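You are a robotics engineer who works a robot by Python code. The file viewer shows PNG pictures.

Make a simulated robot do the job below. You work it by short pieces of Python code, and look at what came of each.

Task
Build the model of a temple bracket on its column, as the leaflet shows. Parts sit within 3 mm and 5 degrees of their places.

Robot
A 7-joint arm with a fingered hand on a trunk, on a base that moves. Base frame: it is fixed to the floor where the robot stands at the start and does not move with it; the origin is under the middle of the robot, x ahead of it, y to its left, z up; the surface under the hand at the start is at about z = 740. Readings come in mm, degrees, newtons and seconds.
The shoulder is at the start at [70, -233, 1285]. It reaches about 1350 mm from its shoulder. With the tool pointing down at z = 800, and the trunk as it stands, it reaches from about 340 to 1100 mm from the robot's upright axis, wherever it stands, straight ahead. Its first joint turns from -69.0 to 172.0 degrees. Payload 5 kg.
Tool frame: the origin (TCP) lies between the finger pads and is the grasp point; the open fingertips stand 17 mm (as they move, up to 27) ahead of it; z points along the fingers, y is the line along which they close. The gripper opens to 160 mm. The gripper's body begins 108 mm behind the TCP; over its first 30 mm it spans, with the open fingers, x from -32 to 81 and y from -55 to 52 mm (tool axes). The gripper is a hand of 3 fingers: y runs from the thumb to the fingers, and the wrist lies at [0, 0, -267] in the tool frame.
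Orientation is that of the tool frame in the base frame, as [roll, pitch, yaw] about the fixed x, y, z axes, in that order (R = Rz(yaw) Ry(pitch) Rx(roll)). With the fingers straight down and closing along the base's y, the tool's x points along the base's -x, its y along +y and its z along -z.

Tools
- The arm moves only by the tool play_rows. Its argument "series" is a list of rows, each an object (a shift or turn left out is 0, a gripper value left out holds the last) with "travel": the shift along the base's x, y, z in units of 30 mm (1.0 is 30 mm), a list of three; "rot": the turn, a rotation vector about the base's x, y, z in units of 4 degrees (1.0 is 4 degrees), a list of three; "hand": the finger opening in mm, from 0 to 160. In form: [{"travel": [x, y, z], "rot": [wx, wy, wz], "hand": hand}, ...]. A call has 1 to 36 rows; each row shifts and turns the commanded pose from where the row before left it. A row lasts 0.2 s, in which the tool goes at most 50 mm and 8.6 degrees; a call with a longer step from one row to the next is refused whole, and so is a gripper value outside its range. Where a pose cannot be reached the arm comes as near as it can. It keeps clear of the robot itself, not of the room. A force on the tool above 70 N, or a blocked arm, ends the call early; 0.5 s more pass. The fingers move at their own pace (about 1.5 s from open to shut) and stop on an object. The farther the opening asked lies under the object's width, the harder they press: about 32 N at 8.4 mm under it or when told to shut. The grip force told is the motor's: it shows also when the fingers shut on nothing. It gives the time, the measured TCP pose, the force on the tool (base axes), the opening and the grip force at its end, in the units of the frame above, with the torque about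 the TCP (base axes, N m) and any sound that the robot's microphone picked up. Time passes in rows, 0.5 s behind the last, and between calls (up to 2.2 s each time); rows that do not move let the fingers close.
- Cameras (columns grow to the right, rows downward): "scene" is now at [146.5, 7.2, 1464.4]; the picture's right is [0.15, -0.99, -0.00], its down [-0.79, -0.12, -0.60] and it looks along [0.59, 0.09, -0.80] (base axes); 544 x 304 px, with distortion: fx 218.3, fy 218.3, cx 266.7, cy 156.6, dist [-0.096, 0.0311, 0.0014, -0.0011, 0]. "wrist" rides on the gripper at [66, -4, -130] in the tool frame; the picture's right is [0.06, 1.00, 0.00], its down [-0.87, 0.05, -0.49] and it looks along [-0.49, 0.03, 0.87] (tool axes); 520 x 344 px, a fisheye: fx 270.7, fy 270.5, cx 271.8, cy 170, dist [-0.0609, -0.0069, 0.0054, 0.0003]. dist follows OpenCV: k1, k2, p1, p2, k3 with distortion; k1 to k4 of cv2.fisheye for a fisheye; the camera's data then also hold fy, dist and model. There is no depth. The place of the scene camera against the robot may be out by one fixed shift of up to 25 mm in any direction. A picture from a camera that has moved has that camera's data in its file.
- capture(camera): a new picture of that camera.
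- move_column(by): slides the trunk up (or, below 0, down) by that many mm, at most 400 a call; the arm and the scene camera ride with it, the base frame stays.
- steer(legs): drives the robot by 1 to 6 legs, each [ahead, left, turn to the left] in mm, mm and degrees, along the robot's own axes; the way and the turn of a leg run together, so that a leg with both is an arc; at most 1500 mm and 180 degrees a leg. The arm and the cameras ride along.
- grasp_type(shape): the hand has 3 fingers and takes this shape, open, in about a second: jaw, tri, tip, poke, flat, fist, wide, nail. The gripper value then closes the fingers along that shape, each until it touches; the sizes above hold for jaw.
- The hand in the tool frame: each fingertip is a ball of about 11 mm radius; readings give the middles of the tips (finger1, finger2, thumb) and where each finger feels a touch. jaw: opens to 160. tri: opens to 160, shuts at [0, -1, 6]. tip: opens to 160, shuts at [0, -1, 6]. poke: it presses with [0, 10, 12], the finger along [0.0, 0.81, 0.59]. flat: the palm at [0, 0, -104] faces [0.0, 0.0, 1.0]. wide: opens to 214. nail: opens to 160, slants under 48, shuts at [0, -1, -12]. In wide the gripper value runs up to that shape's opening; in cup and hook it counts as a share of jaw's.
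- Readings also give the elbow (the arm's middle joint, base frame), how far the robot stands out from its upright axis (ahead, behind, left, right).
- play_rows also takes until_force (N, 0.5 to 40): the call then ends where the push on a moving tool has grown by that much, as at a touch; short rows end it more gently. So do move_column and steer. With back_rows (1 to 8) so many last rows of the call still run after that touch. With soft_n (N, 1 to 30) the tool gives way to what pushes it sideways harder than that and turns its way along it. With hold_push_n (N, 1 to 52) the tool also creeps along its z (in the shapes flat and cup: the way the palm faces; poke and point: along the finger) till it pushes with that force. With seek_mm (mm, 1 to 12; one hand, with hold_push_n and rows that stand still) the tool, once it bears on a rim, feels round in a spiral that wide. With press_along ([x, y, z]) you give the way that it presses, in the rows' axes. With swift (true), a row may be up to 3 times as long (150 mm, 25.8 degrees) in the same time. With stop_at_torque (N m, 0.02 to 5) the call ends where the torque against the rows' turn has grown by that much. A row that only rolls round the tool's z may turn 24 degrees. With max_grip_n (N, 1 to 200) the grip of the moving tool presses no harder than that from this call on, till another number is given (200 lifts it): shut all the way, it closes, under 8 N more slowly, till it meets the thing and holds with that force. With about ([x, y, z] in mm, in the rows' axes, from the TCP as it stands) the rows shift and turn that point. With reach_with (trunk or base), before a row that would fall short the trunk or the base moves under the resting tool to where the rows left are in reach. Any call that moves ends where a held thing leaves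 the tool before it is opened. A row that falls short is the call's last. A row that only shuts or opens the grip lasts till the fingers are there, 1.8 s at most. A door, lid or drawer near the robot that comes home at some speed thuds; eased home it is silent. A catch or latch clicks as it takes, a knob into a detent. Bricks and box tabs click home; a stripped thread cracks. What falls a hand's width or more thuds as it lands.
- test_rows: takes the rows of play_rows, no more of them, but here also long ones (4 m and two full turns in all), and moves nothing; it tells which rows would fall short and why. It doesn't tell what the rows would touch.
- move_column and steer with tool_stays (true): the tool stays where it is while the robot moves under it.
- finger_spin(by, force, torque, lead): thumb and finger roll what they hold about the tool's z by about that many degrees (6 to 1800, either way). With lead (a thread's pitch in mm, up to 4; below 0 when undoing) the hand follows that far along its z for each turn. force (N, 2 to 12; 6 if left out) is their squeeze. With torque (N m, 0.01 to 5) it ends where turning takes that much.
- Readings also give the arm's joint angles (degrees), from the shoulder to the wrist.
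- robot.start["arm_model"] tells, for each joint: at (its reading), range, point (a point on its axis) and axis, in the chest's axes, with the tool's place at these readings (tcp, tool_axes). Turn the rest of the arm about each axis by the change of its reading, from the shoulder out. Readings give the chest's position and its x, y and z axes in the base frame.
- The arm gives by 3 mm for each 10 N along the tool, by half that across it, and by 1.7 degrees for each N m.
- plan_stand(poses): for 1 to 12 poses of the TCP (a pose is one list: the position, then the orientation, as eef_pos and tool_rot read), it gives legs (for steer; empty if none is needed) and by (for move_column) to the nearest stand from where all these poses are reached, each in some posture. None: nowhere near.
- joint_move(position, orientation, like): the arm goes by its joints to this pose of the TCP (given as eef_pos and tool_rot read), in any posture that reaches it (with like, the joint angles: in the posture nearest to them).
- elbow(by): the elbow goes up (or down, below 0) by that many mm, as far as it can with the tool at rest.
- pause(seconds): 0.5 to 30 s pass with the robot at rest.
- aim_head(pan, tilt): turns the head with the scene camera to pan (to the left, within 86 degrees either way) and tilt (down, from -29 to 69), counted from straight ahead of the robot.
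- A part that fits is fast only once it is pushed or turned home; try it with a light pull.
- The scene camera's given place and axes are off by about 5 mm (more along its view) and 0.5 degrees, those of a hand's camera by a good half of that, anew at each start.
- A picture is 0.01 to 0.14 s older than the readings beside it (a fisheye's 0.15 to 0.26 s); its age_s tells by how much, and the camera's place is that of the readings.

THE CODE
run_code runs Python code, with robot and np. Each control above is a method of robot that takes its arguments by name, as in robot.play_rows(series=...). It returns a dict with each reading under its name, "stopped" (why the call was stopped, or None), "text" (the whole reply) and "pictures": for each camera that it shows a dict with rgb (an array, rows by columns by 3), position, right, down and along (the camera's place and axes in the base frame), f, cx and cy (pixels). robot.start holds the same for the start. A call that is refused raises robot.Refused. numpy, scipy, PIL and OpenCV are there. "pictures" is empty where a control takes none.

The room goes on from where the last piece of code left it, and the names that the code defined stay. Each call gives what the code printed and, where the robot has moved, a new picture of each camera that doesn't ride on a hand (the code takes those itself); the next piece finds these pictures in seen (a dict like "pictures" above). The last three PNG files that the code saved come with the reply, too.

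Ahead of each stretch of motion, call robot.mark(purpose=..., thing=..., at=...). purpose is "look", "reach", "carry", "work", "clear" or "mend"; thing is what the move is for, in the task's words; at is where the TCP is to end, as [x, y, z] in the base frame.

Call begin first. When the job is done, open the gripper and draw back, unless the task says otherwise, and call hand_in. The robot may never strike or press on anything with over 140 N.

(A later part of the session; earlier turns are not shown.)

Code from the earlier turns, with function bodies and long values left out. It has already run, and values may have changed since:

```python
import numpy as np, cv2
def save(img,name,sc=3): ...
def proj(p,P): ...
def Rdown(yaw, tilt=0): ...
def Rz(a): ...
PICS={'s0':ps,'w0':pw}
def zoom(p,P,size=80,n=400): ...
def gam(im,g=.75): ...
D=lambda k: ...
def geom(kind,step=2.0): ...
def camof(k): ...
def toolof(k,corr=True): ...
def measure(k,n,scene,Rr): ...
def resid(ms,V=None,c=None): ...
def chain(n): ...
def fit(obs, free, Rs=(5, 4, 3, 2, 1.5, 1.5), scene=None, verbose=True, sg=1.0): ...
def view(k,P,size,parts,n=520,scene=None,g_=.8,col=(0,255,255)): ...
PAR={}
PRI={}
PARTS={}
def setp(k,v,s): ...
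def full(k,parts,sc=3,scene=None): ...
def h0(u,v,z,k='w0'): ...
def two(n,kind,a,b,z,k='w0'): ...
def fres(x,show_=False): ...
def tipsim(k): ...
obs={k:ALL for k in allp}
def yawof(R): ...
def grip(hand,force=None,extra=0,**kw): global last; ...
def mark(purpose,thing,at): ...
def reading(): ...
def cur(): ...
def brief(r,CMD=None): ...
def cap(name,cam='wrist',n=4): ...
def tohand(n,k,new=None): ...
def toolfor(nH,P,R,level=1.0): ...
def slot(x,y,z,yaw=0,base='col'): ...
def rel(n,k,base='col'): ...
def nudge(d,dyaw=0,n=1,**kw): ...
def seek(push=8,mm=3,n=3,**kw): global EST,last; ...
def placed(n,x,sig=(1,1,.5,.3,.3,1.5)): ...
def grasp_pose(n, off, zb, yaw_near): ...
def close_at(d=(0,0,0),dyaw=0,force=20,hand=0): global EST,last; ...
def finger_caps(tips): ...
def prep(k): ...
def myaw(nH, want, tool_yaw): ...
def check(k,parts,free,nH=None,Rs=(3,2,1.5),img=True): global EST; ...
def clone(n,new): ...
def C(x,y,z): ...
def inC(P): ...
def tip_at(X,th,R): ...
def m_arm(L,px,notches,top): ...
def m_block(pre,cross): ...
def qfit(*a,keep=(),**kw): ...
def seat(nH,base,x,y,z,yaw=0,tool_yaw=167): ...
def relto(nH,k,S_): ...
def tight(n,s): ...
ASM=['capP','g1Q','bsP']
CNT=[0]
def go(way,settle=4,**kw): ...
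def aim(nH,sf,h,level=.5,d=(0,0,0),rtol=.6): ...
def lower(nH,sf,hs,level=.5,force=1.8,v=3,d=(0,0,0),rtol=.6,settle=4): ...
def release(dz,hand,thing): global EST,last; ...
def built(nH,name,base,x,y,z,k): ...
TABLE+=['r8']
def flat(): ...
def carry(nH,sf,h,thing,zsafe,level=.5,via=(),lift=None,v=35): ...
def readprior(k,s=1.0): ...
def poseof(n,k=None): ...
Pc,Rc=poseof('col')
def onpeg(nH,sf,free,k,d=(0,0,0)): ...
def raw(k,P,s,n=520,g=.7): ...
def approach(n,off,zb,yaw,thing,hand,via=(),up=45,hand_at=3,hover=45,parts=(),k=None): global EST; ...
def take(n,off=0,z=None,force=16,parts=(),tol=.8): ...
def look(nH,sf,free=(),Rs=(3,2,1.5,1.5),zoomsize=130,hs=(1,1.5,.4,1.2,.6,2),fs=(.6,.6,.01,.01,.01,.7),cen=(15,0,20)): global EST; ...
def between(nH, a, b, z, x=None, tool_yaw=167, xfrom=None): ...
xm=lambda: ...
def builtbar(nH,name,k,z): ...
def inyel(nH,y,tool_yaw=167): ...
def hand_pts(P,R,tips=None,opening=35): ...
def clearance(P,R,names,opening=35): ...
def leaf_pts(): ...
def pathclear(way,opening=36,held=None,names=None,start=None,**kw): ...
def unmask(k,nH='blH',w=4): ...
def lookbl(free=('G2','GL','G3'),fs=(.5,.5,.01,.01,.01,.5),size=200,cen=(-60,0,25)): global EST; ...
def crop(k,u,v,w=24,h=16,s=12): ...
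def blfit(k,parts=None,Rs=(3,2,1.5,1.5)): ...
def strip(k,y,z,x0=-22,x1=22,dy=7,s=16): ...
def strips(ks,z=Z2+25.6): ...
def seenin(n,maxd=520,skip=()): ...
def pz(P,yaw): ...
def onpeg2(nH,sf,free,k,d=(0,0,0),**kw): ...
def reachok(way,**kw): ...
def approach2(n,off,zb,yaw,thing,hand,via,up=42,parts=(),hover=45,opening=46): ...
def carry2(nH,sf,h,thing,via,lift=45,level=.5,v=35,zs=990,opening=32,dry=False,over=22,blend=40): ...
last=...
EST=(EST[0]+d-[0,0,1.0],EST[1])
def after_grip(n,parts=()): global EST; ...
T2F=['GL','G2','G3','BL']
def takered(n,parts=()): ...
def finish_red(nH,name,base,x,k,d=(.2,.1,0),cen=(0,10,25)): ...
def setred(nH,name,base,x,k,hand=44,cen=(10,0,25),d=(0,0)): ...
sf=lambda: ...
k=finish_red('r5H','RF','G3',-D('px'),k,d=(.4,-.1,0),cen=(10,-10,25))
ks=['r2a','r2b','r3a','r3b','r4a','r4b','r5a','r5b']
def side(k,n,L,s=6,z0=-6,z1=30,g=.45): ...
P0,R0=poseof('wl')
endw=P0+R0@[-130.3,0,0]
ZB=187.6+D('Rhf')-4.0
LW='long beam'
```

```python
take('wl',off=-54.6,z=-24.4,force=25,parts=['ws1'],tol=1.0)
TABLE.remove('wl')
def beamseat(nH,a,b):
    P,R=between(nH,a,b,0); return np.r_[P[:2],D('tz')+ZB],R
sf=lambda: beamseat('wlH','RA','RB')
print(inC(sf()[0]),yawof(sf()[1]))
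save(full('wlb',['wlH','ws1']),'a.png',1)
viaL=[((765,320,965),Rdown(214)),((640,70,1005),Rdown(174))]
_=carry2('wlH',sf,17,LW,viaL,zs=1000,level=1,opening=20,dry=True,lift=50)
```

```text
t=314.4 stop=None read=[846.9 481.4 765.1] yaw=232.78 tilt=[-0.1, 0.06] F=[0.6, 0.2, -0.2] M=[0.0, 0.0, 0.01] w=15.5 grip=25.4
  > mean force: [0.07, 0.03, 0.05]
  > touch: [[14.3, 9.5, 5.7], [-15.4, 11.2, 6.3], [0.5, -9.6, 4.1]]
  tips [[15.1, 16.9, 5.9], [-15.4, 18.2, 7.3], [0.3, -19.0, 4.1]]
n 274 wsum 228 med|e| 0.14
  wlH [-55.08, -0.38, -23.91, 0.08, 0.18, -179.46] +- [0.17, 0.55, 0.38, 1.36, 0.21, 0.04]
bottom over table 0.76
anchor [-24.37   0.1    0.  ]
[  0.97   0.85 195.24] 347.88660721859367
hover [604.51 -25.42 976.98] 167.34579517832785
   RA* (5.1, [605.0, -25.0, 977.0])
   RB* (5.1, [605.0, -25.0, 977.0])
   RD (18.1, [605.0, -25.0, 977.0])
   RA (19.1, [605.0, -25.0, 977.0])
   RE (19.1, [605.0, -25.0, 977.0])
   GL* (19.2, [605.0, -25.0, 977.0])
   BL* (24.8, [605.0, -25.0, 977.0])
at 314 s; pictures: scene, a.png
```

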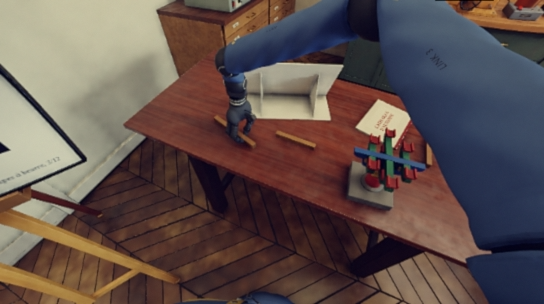

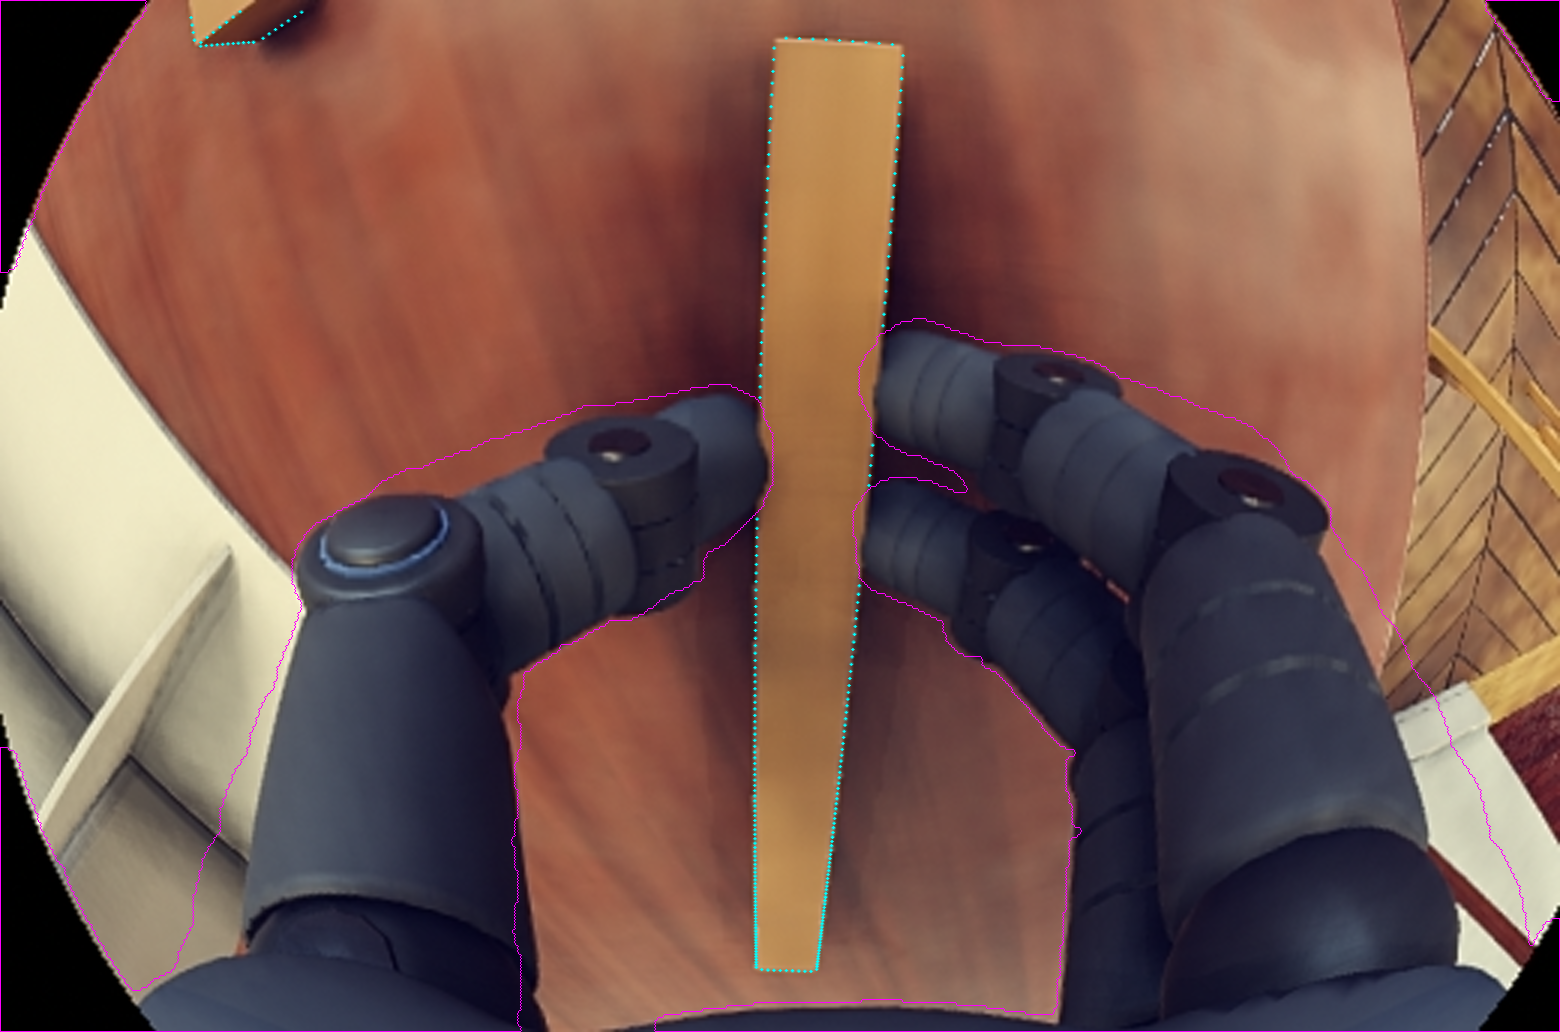

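```python
BM={'wlH':(-24.1,0.08,55)}
def beamfit(nH,k):
    z0,p0,arm=BM[nH]
    for it in range(4):
        x=PAR[nH]; x[2]=z0+np.radians(x[4]-p0)*arm
        tight(nH,(1,1.5,.01,1.5,3,2)); PRI[nH][0][3]=0
        fit({k:[nH]},[nH],Rs=(3,2,1.5) if it else (5,3,2),verbose=False)
    print(nH,np.round(PAR[nH],2))
def lookbeam(nH,a,b,free=('GL','G2','G3','BL'),fs=(.3,.3,.01,.01,.01,.3)):
    global EST
    CNT[0]+=1; k=f'p{CNT[0]}'; cap(k); parts=[nH]+ASM+TABLE; obs[k]=parts
    beamfit(nH,k)
    PRI['pic_'+k]=(PRI['pic_'+k][0],np.array([1.5,1.5,1.2,.08,.08,.08]))
    fit({k:ASM+TABLE},['pic_'+k],Rs=(5,3.5,2.5),verbose=False,scene={k:parts})
    for n in free: tight(n,fs)
    for n in (a,b): tight(n,(.3,.3,.01,.01,.01,.6))
    qfit({k:parts},[nH,a,b]+list(free)+['pic_'+k],Rs=(3,2,1.5,1.5),keep=[nH,a,b]+[PARTS[a]['on']]); EST=toolof(k)
    print(k,'held vs seat',np.round(relto(nH,k,sf()),2))
    P,R=poseof(nH,k); s=D('pxl') if PARTS[nH]['kind']=='wl' else D('px'); ims=[]
    for n in (a,b):
        Q=poseof(n)[0]; sg=np.sign((Q-P)@R[:,0]); print('  recess over',n,np.round(Rc.T@(P+R@[sg*s,0,0]-Q)-[0,0,ZB-187.6],2),'red yaw',round((yawof(poseof(n)[1])-yawof(R)+90)%180-90,2))
        c=Q+[0,0,18]+(R[:,0]*sg*8); ims.append(np.vstack([view(k,c,75,[nH]+ASM,520),gam(zoom(camof(k),c,75,520)[0],.65)]))
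    c=(poseof(a)[0]+poseof(b)[0])/2+[0,0,20]; ims.append(cv2.resize(full(k,parts,3)[:,530:1050],(520,1040)))
    save(np.hstack(ims),'b.png',1); return k
carry2('wlH',sf,17,LW,viaL,zs=1000,level=1,opening=20,lift=50,v=32)
k=lookbeam('wlH','RA','RB')
```

```text
hover [604.51 -25.42 976.98] 167.34579517832785
   RA* (5.1, [605.0, -25.0, 977.0])
   RB* (5.1, [605.0, -25.0, 977.0])
   RD (18.1, [605.0, -25.0, 977.0])
   RA (19.1, [605.0, -25.0, 977.0])
   RE (19.1, [605.0, -25.0, 977.0])
   GL* (19.2, [605.0, -25.0, 977.0])
   BL* (24.8, [605.0, -25.0, 977.0])
t=320.5 stop=None read=[604.2 -26.6 977.5] yaw=167.41 tilt=[-0.4, 0.05] F=[0.3, 0.0, 0.6] M=[0.06, -0.01, -0.04] w=15.4 grip=24.9 err=[-0.3 -1.2  0.5] [-0.07, 0.24, 0.06]
  > mean force: [-0.06, -0.1, -0.48]
  > touch: [[15.0, 8.9, 5.5], [-14.7, 10.2, 5.9], [0.5, -10.2, 4.3]]
[120.9, 54.3, -121.8, 131.5, -74.2, 9.3, 83.3]
wlH [ -54.98   -0.1   -25.      0.09   -0.82 -179.7 ]
n 1342 wsum 720 med|e| 0.22
  wlH [-54.98, -0.1, -25.0, 0.09, -0.81, -179.7] +- [0.18, 0.54, 0.01, 1.34, 0.21, 0.05]
  RA [-101.84, 0.26, 25.7, 0.0, 0.0, 359.47] +- [0.26, 0.27, 0.01, 0.01, 0.01, 0.47]
  RB [102.72, 0.19, 25.7, 0.0, 0.0, -0.52] +- [0.29, 0.27, 0.01, 0.01, 0.01, 0.54]
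  GL [0.42, 0.71, 161.9, 0.0, 0.0, 0.67] +- [0.25, 0.21, 0.01, 0.01, 0.01, 0.14]
p71 held vs seat [ 0.57 -1.37 15.95  0.12  1.21 -0.19]
  recess over RA [ 0.83 -1.02 18.09] red yaw -0.32
  recess over RB [ 0.32 -1.71 13.8 ] red yaw -0.31
at 321 s; pictures: scene, b.png
```

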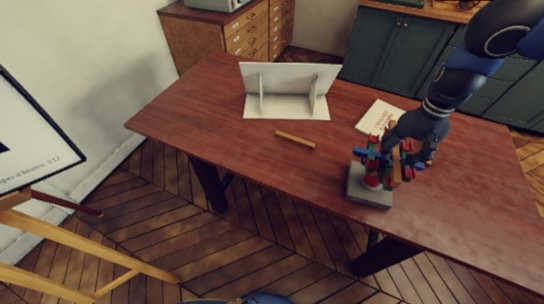

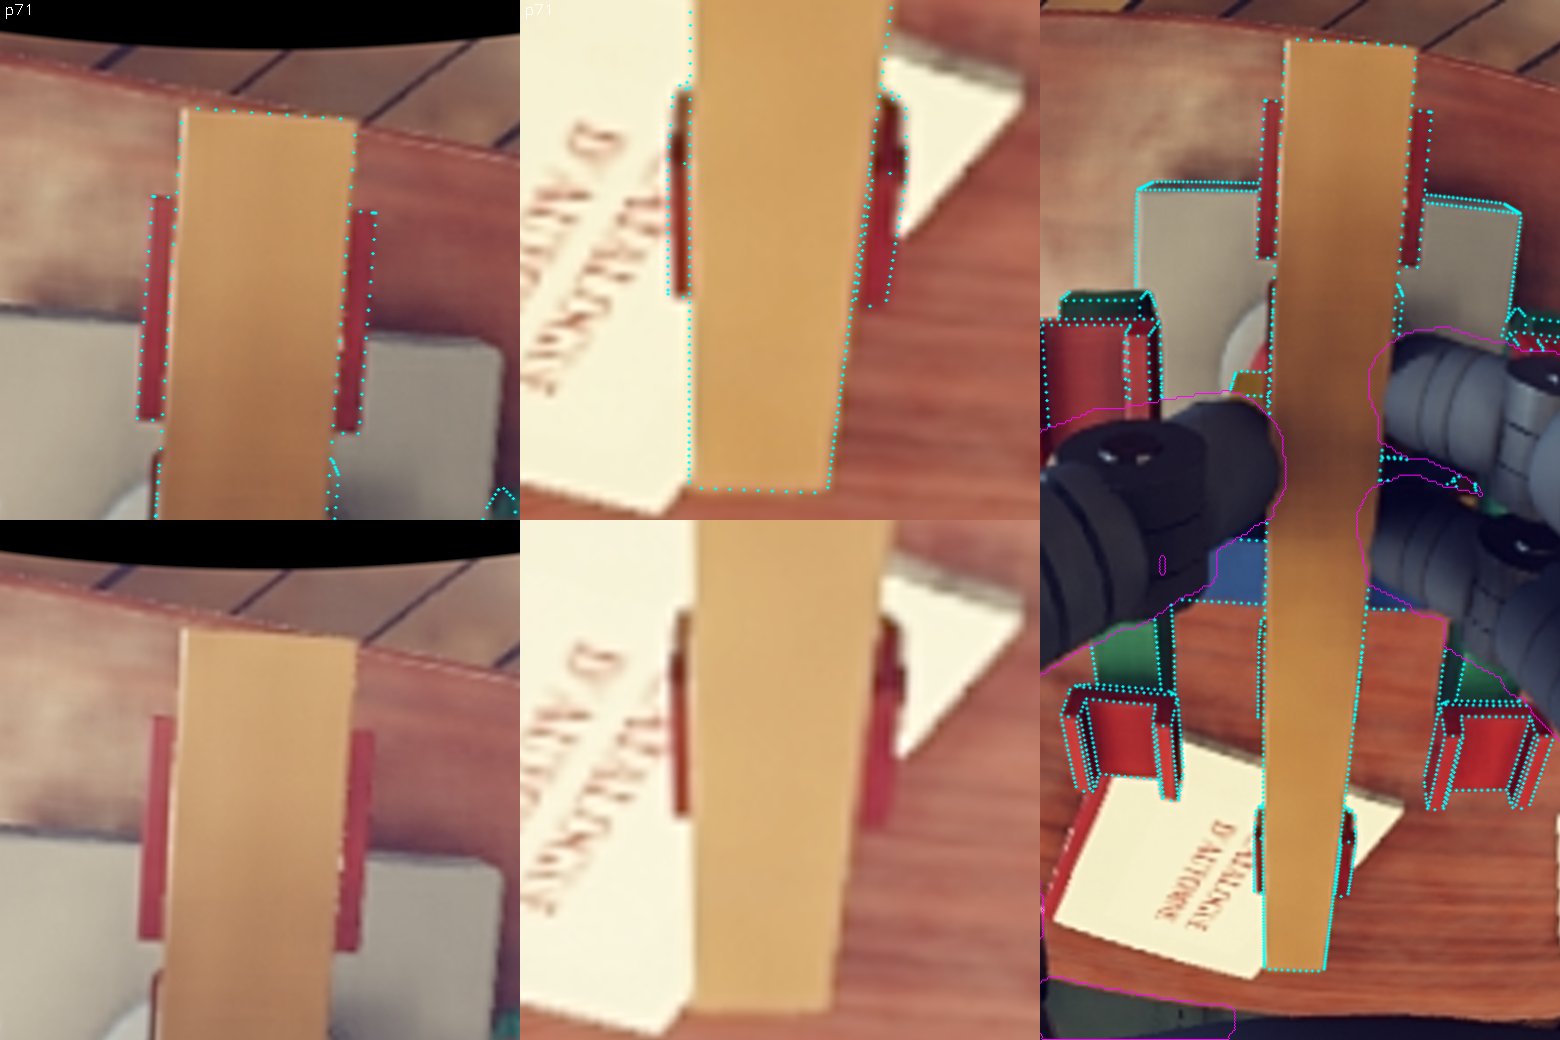

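```python
lower('wlH',sf,[14],level=1,v=3,rtol=.25)
k=lookbeam('wlH','RA','RB')
```

```text
t=321.9 stop=None read=[604.9 -24.5 973.4] yaw=167.52 tilt=[0.78, -0.14] F=[-0.7, -0.3, -0.5] M=[0.01, 0.04, -0.02] w=14.8 grip=25.4 err=[ 0.8  0.7 -0.7] [-0.05, 0.04, -0.09]
  > mean force: [-0.17, 0.11, -0.72]
  > touch: [[15.2, 9.5, 6.0], [-14.4, 8.6, 5.8], [-0.6, -11.7, 5.3]]
wlH [ -55.03    0.13  -25.02    0.08   -0.87 -179.77]
n 1363 wsum 698 med|e| 0.22
  wlH [-55.03, 0.13, -25.02, 0.08, -0.87, -179.77] +- [0.19, 0.53, 0.01, 1.32, 0.19, 0.05]
  RA [-101.87, 0.25, 25.7, 0.0, 0.0, 359.52] +- [0.25, 0.27, 0.01, 0.01, 0.01, 0.45]
  RB [102.74, 0.22, 25.7, 0.0, 0.0, -0.46] +- [0.29, 0.27, 0.01, 0.01, 0.01, 0.54]
  GL [0.41, 0.73, 161.9, 0.0, 0.0, 0.78] +- [0.24, 0.21, 0.01, 0.01, 0.01, 0.14]
p72 held vs seat [ 0.37  0.6  14.01 -0.03  0.11 -0.29]
  recess over RA [ 0.63  1.12 14.19] red yaw -0.18
  recess over RB [ 0.12  0.09 13.84] red yaw -0.16
at 322 s; pictures: scene, b.png
```

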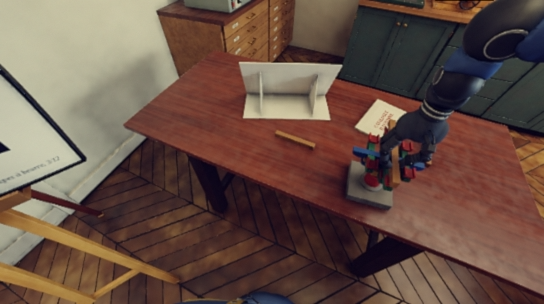

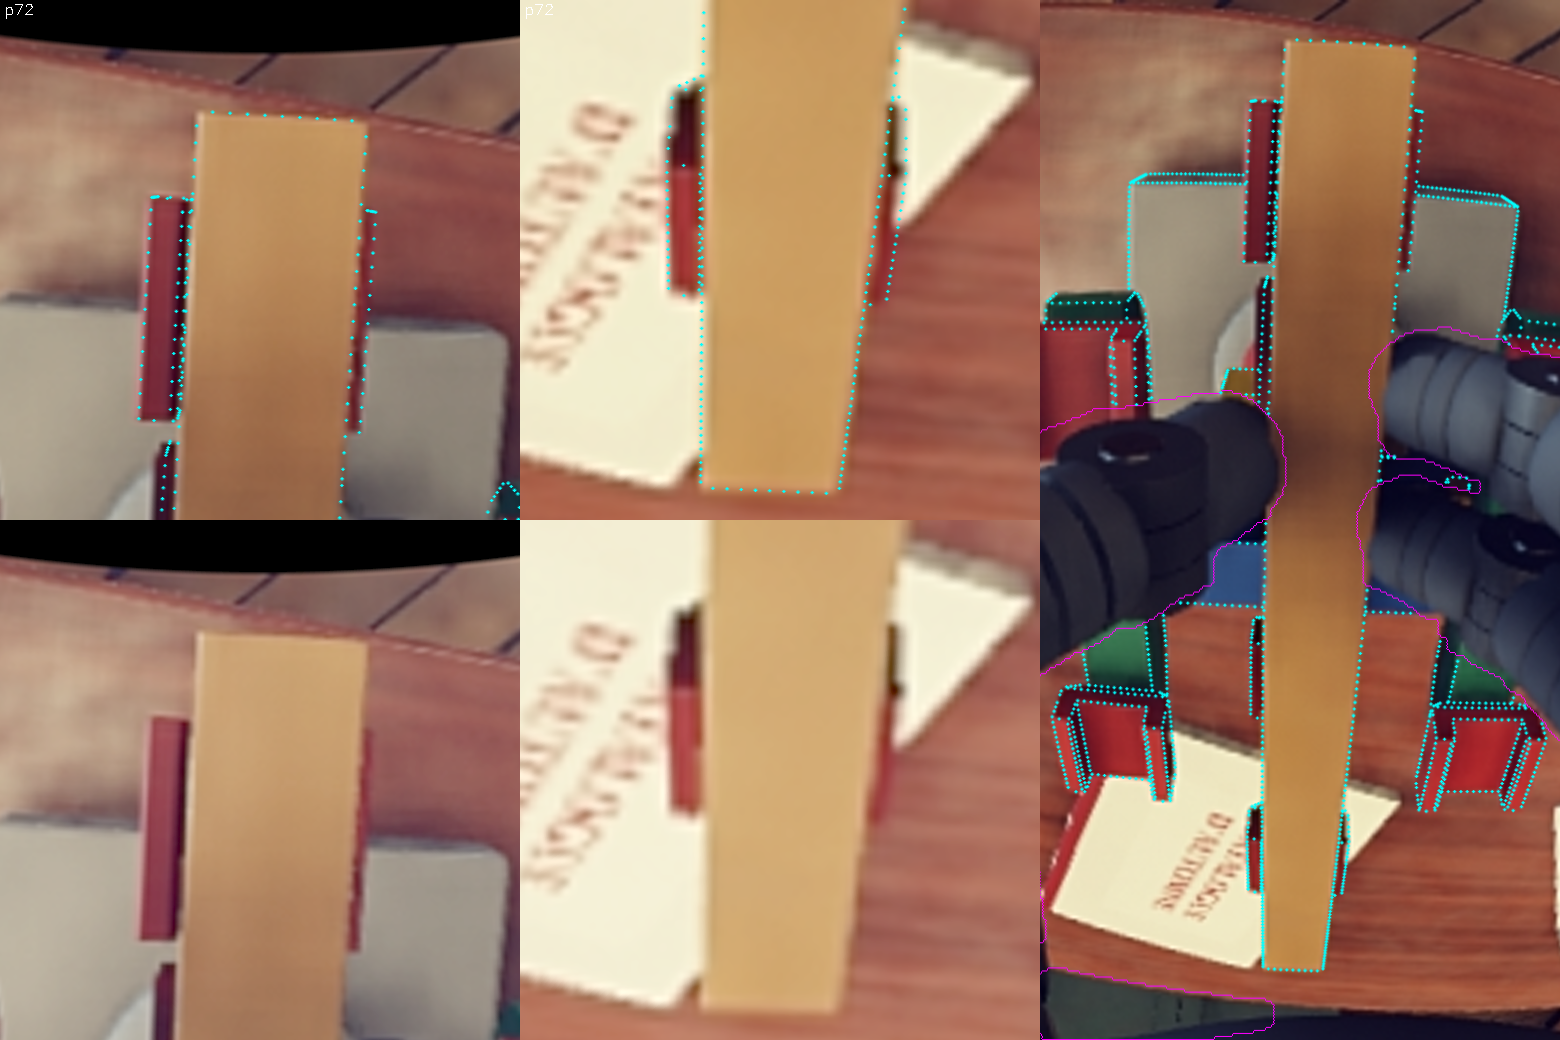

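```python
P,R=cur(); R2_=Rz(.22)@R; Pn=P+Rc@[-.4,-.55,0]
go([(Pn-[0,0,1.5],R2_),(Pn-[0,0,8.8],R2_)],v=2.0,blend=.1,ease=False,settle=4,until_force=1.8)
if last['stopped']: print(robot.pause(seconds=.5)['mean force'])
k=lookbeam('wlH','RA','RB')
```

```text
t=323.9 stop=None read=[603.8 -24.  965.2] yaw=167.93 tilt=[1.21, -0.02] F=[-0.4, 0.7, -0.7] M=[0.0, -0.02, 0.0] w=14.7 grip=24.1 err=[-0.3  0.7 -0.2] [0.12, -0.45, 0.2]
  > mean force: [0.32, -0.32, -0.48]
  > touch: [[14.6, 9.1, 6.2], [-15.1, 8.6, 6.6], [-0.1, -10.8, 4.8]]
wlH [ -55.33    0.23  -24.13   -0.02   -0.   -179.85]
n 1418 wsum 767 med|e| 0.22
  wlH [-55.33, 0.23, -24.13, -0.03, -0.01, -179.85] +- [0.19, 0.53, 0.01, 1.32, 0.19, 0.05]
  RA [-101.82, 0.44, 25.7, 0.0, 0.0, 359.79] +- [0.25, 0.27, 0.01, 0.01, 0.01, 0.43]
  RB [102.77, 0.27, 25.7, 0.0, 0.0, -0.4] +- [0.29, 0.27, 0.01, 0.01, 0.01, 0.53]
  GL [0.48, 0.97, 161.9, 0.0, 0.0, 0.59] +- [0.24, 0.21, 0.01, 0.01, 0.01, 0.13]
p73 held vs seat [-0.24  1.04  7.06  0.02 -1.23  0.29]
  recess over RA [0.04 0.53 4.92] red yaw -0.45
  recess over RB [-0.52  1.55  9.2 ] red yaw -0.64
at 324 s; pictures: scene, b.png
```

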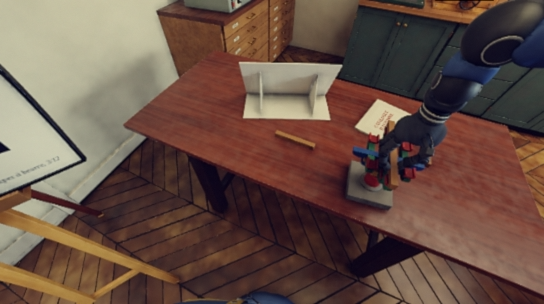

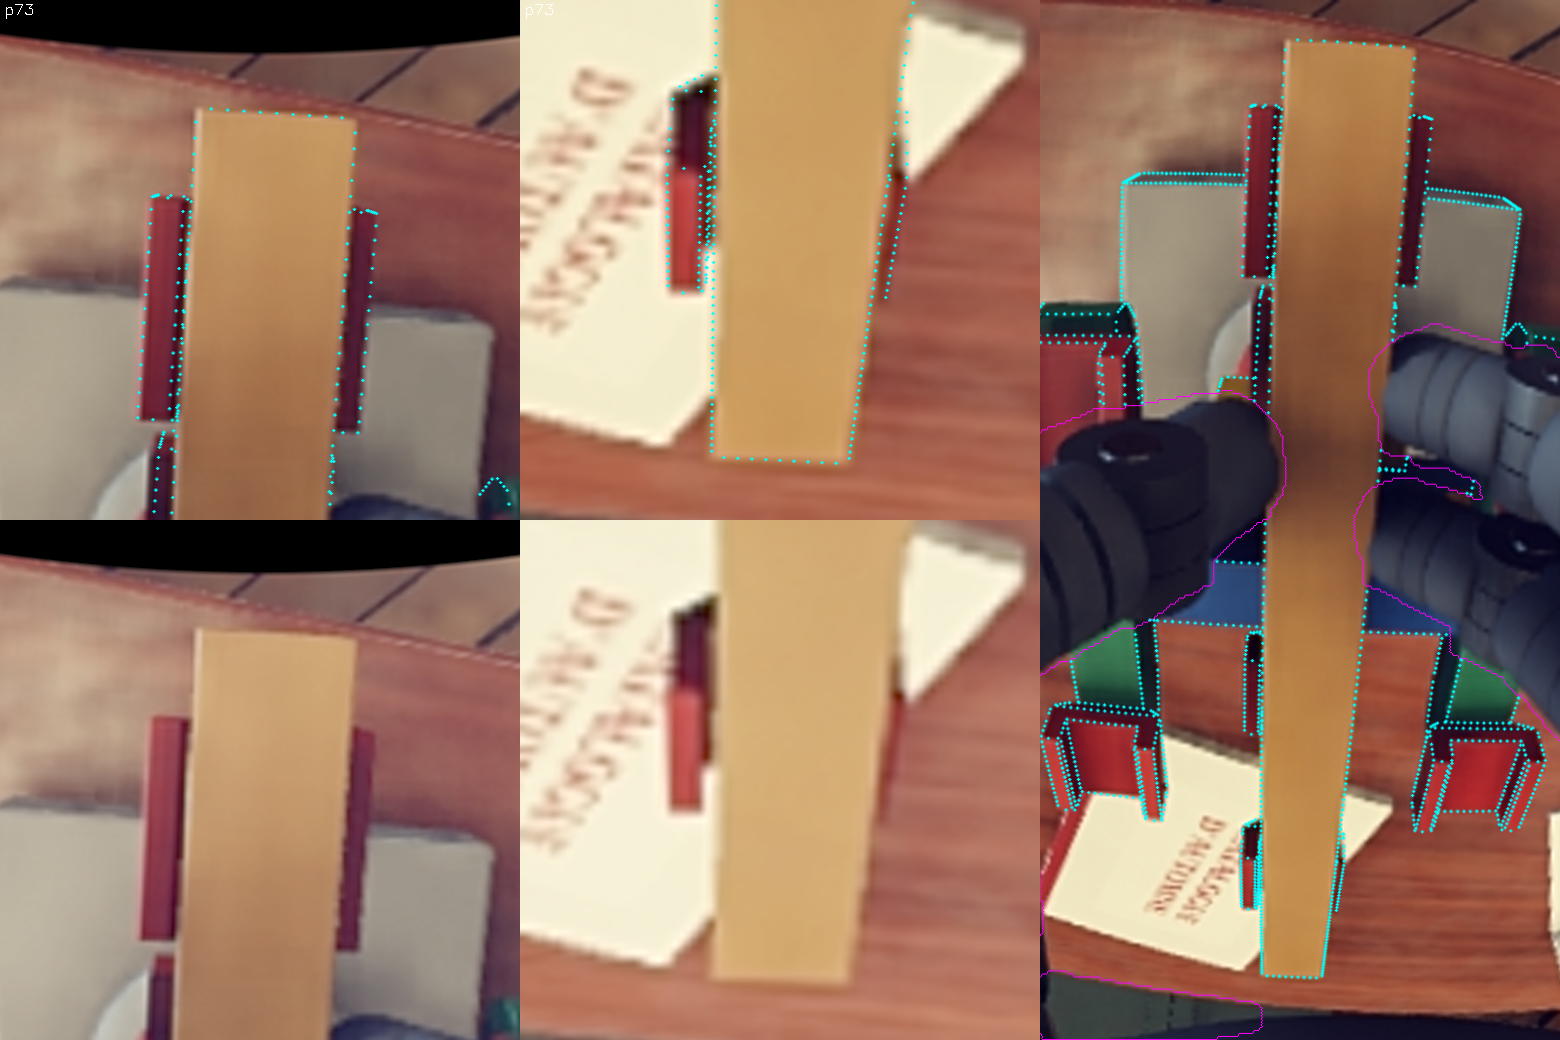

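```python
mark('work',LW,toolfor('wlH',*sf(),1)[0])
P,R=cur(); A=poseof('RA')[0].copy(); A[2]=P[2]; Q=Rz(-.45)
go([(A+Q@(P-A)+Rc@[0,-.35,0],Q@R)],v=.6,w=.25,blend=.1,ease=False,settle=4,until_force=1.8)
k=lookbeam('wlH','RA','RB')
```

```text
t=325.3 stop=None read=[604.1 -25.1 965.6] yaw=167.48 tilt=[0.61, -0.07] F=[-0.5, -0.3, -1.4] M=[0.02, 0.04, -0.02] w=14.7 grip=24.6 err=[ 0.5 -0.7 -0.3] [-0.05, 0.62, -0.01]
  > mean force: [0.06, 0.01, -0.79]
  > touch: [[15.5, 9.1, 6.5], [-14.9, 8.6, 5.9], [-0.3, -11.4, 4.3]]
wlH [ -55.05    0.17  -25.07    0.03   -0.88 -179.8 ]
n 1350 wsum 771 med|e| 0.22
  wlH [-55.05, 0.18, -25.07, 0.03, -0.88, -179.8] +- [0.19, 0.53, 0.01, 1.33, 0.19, 0.05]
  RA [-101.86, 0.4, 25.7, 0.0, 0.0, 359.85] +- [0.24, 0.27, 0.01, 0.01, 0.01, 0.42]
  RB [102.79, 0.16, 25.7, 0.0, 0.0, -0.36] +- [0.29, 0.27, 0.01, 0.01, 0.01, 0.53]
  GL [0.47, 0.82, 161.9, 0.0, 0.0, 0.5] +- [0.24, 0.21, 0.01, 0.01, 0.01, 0.13]
p74 held vs seat [-0.58  0.2   5.28  0.11  0.25 -0.05]
  recess over RA [-0.3   0.28  5.76] red yaw -0.04
  recess over RB [-0.86  0.11  4.8 ] red yaw -0.25
at 325 s; pictures: scene, b.png
```

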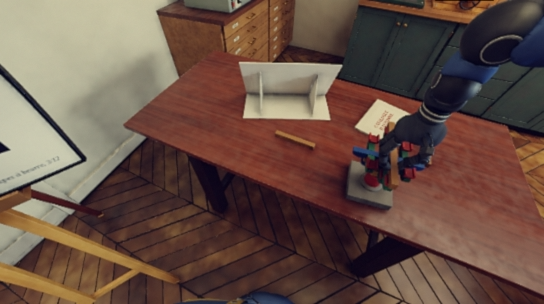

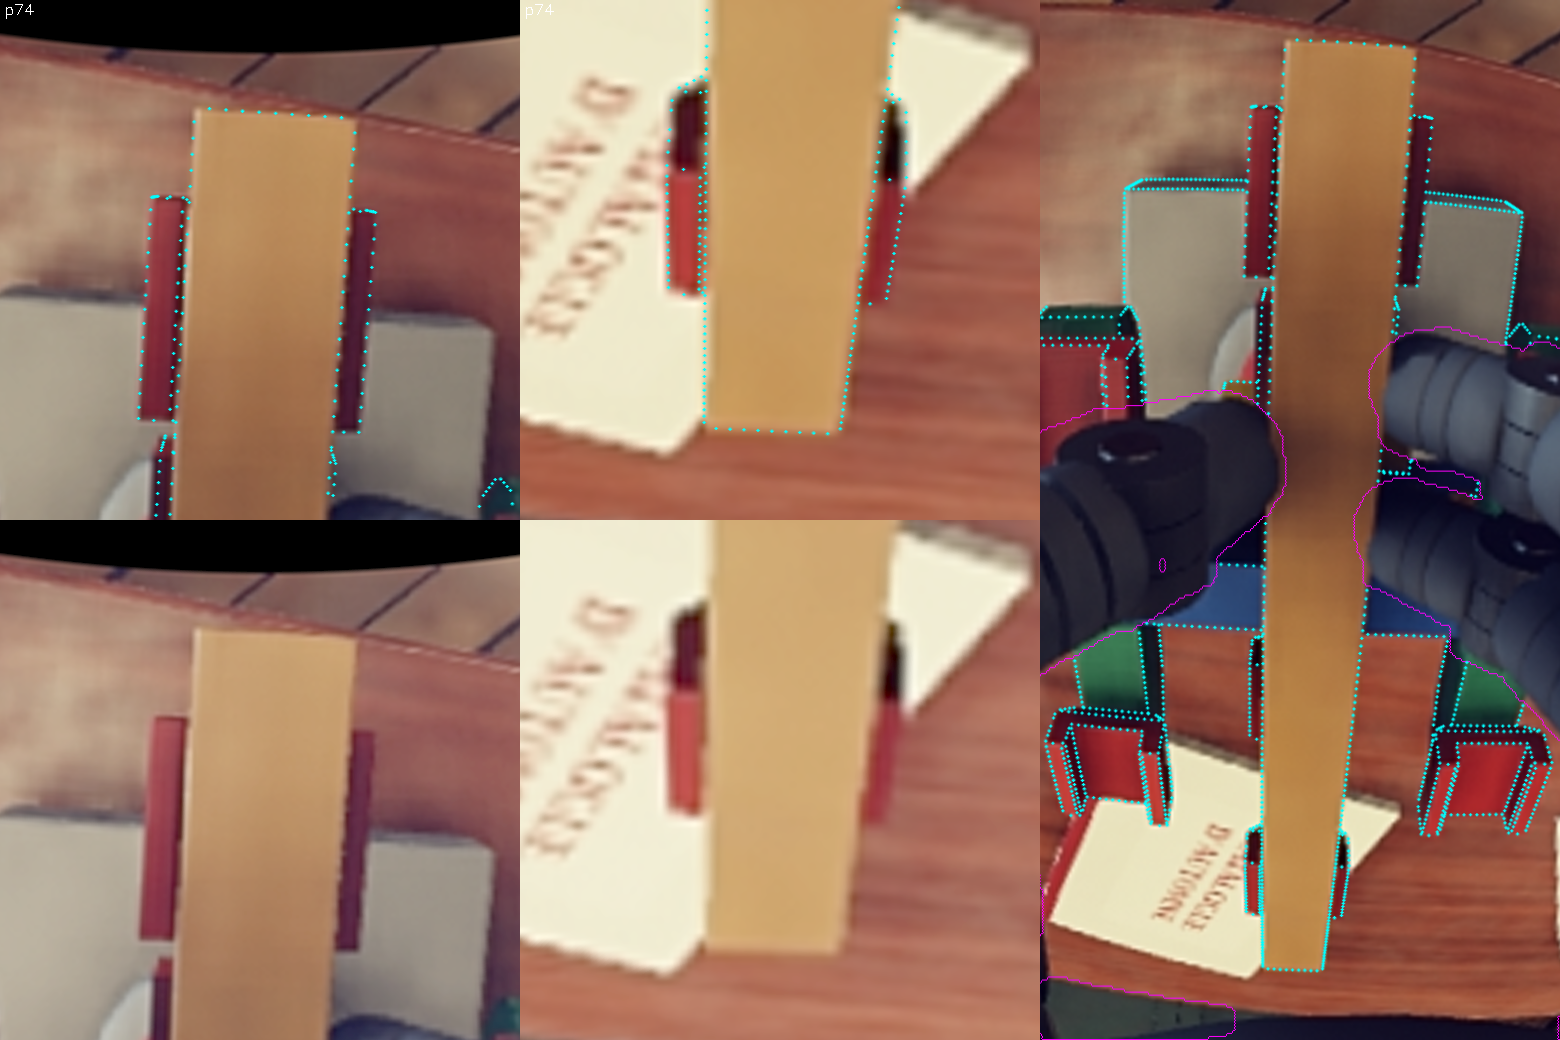

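```python
P,R=cur()
go([(P+Rc@[.6,-.1,-.6],R),(P+Rc@[.6,-.1,-4.3],R)],v=1.3,blend=.1,ease=False,settle=4,until_force=1.8)
if last['stopped']: print(robot.pause(seconds=.5)['mean force'])
k=lookbeam('wlH','RA','RB')
```

```text
t=326.7 stop=stopped in row 4: the force on the tool changed by as much as was asked; the commanded pose now lies on the row's line, as far along as the tool got read=[604.5 -25.7 963. ] yaw=167.52 tilt=[0.62, -0.02] F=[-0.2, -0.1, -0.7] M=[0.04, 0.06, 0.0] w=14.7 grip=25.1 err=[ 0.1 -1.1  1.6] [0.03, -0.01, 0.07]
  > touch: [[15.2, 9.3, 6.0], [-15.5, 8.5, 5.5], [0.1, -11.0, 4.9]]
  > stopped in row 4: the force on the tool changed by as much as was asked; the commanded pose now lies on the row's line, as far along as the tool got
[-0.12, 0.1, -0.91]
wlH [ -55.01    0.2   -25.04    0.06   -0.9  -179.81]
n 1362 wsum 786 med|e| 0.21
  wlH [-55.01, 0.2, -25.04, 0.05, -0.89, -179.81] +- [0.19, 0.53, 0.01, 1.33, 0.19, 0.05]
  RA [-101.79, 0.33, 25.7, 0.0, 0.0, 359.92] +- [0.25, 0.27, 0.01, 0.01, 0.01, 0.41]
  RB [102.83, 0.08, 25.7, 0.0, 0.0, -0.28] +- [0.29, 0.27, 0.01, 0.01, 0.01, 0.52]
  GL [0.58, 0.67, 161.9, 0.0, 0.0, 0.51] +- [0.24, 0.21, 0.01, 0.01, 0.01, 0.13]
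p75 held vs seat [-0.06  0.07  3.53  0.12  0.25 -0.04]
  recess over RA [0.2  0.14 4.  ] red yaw 0.03
  recess over RB [-0.32  0.    3.06] red yaw -0.18
at 327 s; pictures: scene, b.png
```

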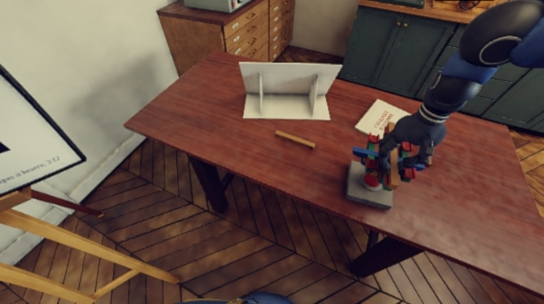

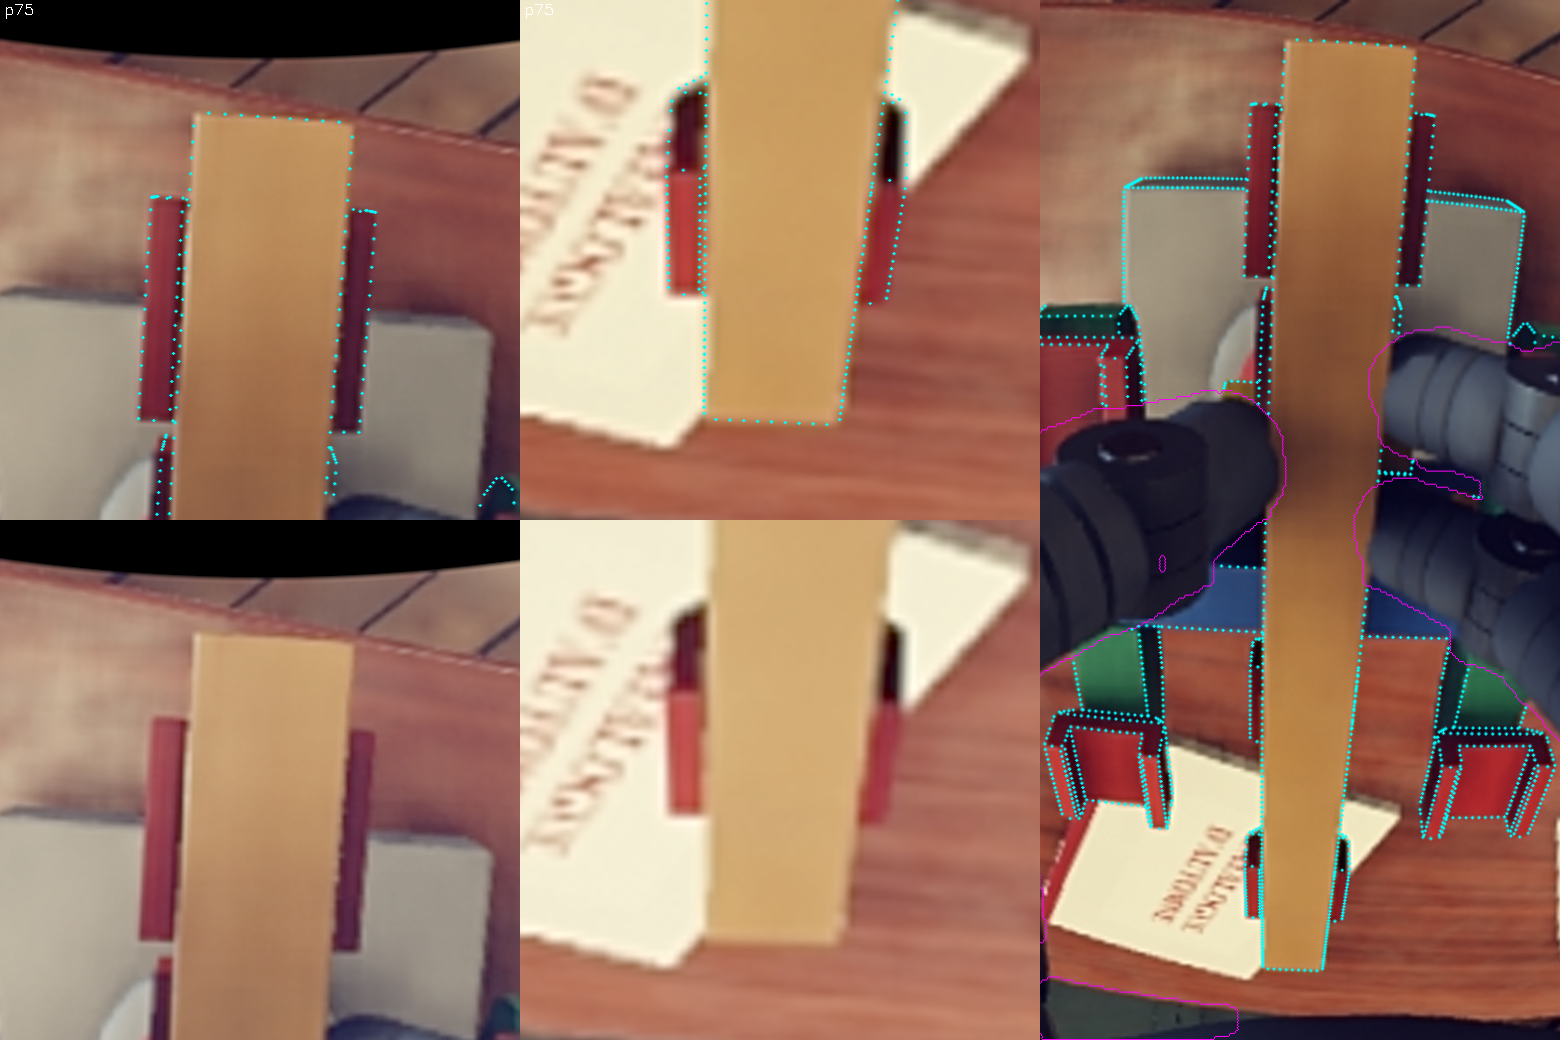

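```python
P,R=cur()
go([(P+Rc@[0,0,-2.2],R)],v=1.1,blend=.1,ease=False,settle=4,until_force=2.6)
if last['stopped']: print(robot.pause(seconds=.5)['mean force'])
k=lookbeam('wlH','RA','RB',fs=(.3,.3,.3,.3,.5,.3)); print([np.round(PAR[n][2:5],2).tolist() for n in T2F]); flat()
```

```text
t=328.5 stop=None read=[604.2 -25.1 961.2] yaw=167.45 tilt=[0.61, 0.01] F=[-0.1, 0.4, -0.7] M=[0.01, 0.01, 0.01] w=14.7 grip=24.4 err=[-0.2 -0.2 -0.5] [0.03, 0.03, -0.02]
  > mean force: [-0.43, 0.15, -0.95]
  > touch: [[15.6, 9.1, 5.3], [-14.2, 9.2, 5.9], [-0.5, -11.6, 5.0]]
wlH [ -55.1     0.22  -24.8    -0.04   -0.66 -179.87]
n 1376 wsum 758 med|e| 0.21
  wlH [-55.1, 0.22, -24.8, -0.04, -0.66, -179.87] +- [0.19, 0.53, 0.01, 1.32, 0.19, 0.05]
  RA [-101.79, 0.36, 25.7, 0.0, 0.0, 359.9] +- [0.26, 0.27, 0.01, 0.01, 0.01, 0.42]
  RB [102.85, 0.08, 25.7, 0.0, 0.0, -0.29] +- [0.29, 0.27, 0.01, 0.01, 0.01, 0.53]
  GL [0.59, 0.71, 161.9, -0.04, 0.08, 0.46] +- [0.25, 0.23, 0.27, 0.26, 0.25, 0.14]
p76 held vs seat [-0.32  0.5   1.72  0.19  0.02 -0.07]
  recess over RA [-0.05  0.62  1.68] red yaw 0.04
  recess over RB [-0.59  0.38  1.78] red yaw -0.15
[[161.9, -0.04, 0.08], [161.82, -0.02, 0.06], [161.93, -0.06, 0.12], [161.88, 0.0, -0.09]]
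at 329 s; pictures: scene, b.png
```

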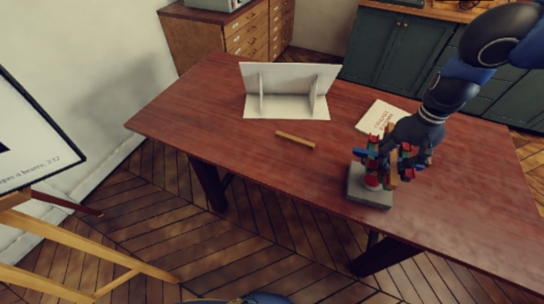

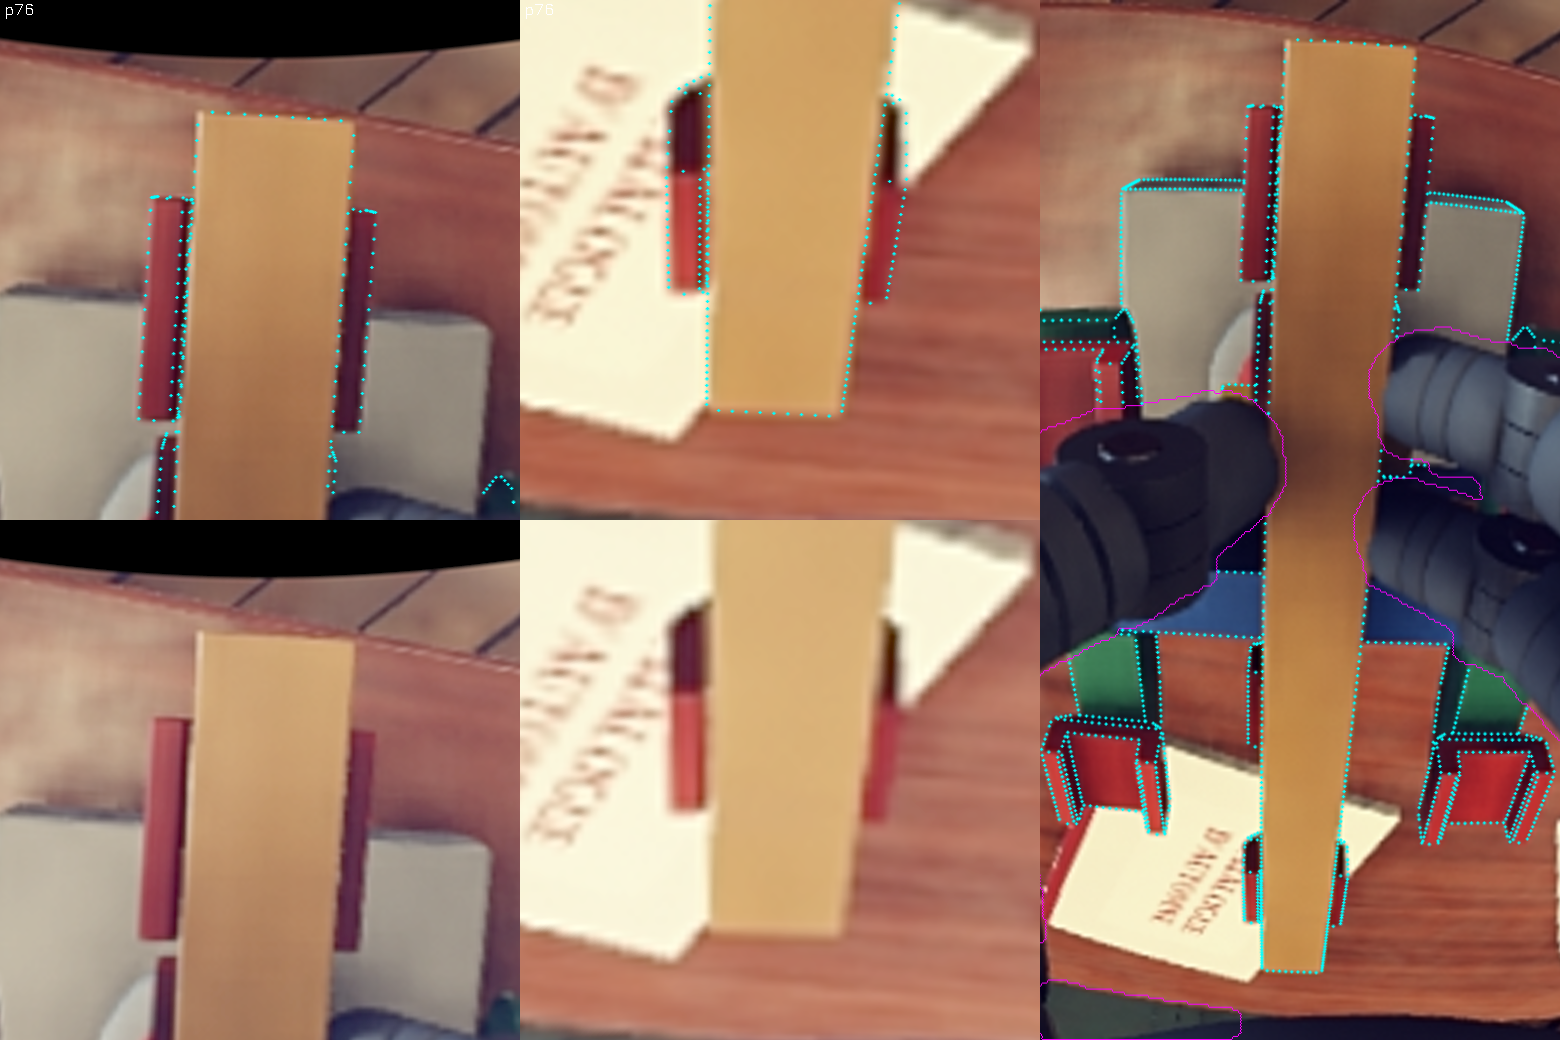

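```python
P,R=cur()
go([(P+Rc@[0,-.2,-1.4],R)],v=1.5,blend=.1,ease=False,settle=3,until_force=2.6)
k=lookbeam('wlH','RA','RB')
def letgo_beam(nH,name,a,b,k,thing,hand=29):
    global EST
    builtbar(nH,name,k,ZB); PAR[name][3:5]=0
    release(0,hand,thing); robot.pause(seconds=.5)
    CNT[0]+=1; kk=f'p{CNT[0]}'; cap(kk); parts=ASM+TABLE; obs[kk]=parts
    PRI['pic_'+kk]=(PRI['pic_'+kk][0],np.array([1.5,1.5,1.2,.08,.08,.08]))
    fit({kk:[p for p in parts if p!=name]},['pic_'+kk],Rs=(4,3,2),verbose=False,scene={kk:parts})
    for n in T2F: tight(n,(.3,.3,.01,.01,.01,.3))
    tight(name,(1,1,3,.5,2,.5))
    qfit({kk:parts},[name]+T2F+['pic_'+kk],Rs=(4,3,2,1.5,1.5),keep=[name]); EST=toolof(kk)
    print('reds',rel(a,None)[:2],rel(b,None)[:2],'seat z',ZB)
    save(full(kk,parts),'a.png',1); return kk
if relto('wlH',k,sf())[2]<1.6: k=letgo_beam('wlH','WL','RA','RB',k,LW)
```

```text
t=329.6 stop=stopped in row 3: the force on the tool changed by as much as was asked; the commanded pose now lies on the row's line, as far along as the tool got read=[604.7 -24.7 960. ] yaw=167.51 tilt=[0.65, -0.0] F=[-0.1, 1.1, 1.1] M=[-0.01, -0.02, 0.02] w=14.9 grip=25.1 err=[ 0.5 -0.2 -0.4] [-0.01, -0.03, 0.07]
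  > mean force: [-0.52, 0.02, 1.2]
  > touch: [[14.8, 9.2, 5.6], [-15.0, 8.7, 5.4], [0.6, -10.9, 5.6]]
  > stopped in row 3: the force on the tool changed by as much as was asked; the commanded pose now lies on the row's line, as far along as the tool got
wlH [ -55.24    0.15  -24.41   -0.11   -0.27 -179.81]
n 1383 wsum 795 med|e| 0.23
  wlH [-55.24, 0.15, -24.41, -0.12, -0.27, -179.81] +- [0.19, 0.53, 0.01, 1.32, 0.19, 0.05]
  RA [-101.83, 0.41, 25.7, 0.0, 0.0, 359.87] +- [0.24, 0.27, 0.01, 0.01, 0.01, 0.39]
  RB [102.89, 0.12, 25.7, 0.0, 0.0, -0.25] +- [0.29, 0.27, 0.01, 0.01, 0.01, 0.54]
  GL [0.6, 0.79, 161.9, 0.0, 0.0, 0.45] +- [0.24, 0.21, 0.01, 0.01, 0.01, 0.13]
p77 held vs seat [-0.25  0.22  0.8   0.18 -0.42  0.04]
  recess over RA [0.06 0.15 0.12] red yaw -0.08
  recess over RB [-0.57  0.28  1.47] red yaw -0.21
t=330.8 stop=None read=[604.7 -24.7 959.7] yaw=167.51 tilt=[0.64, -0.07] F=[-0.5, -0.1, 0.9] M=[-0.02, -0.06, 0.02] w=28.8 grip=0.1
  > mean force: [-0.33, -0.09, 0.81]
  tips [[15.1, 25.0, 5.1], [-14.9, 25.2, 7.1], [0.5, -27.3, 5.6]]
n 1440 wsum 877 med|e| 0.25
  WL [0.81, 0.96, 196.53, 0.05, -0.17, 0.41] +- [0.25, 0.24, 0.48, 0.49, 0.24, 0.08]
reds [-101.18    0.61] [103.53   1.83] seat z 195.2397491591578
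at 331 s; pictures: scene, b.png, a.png
```

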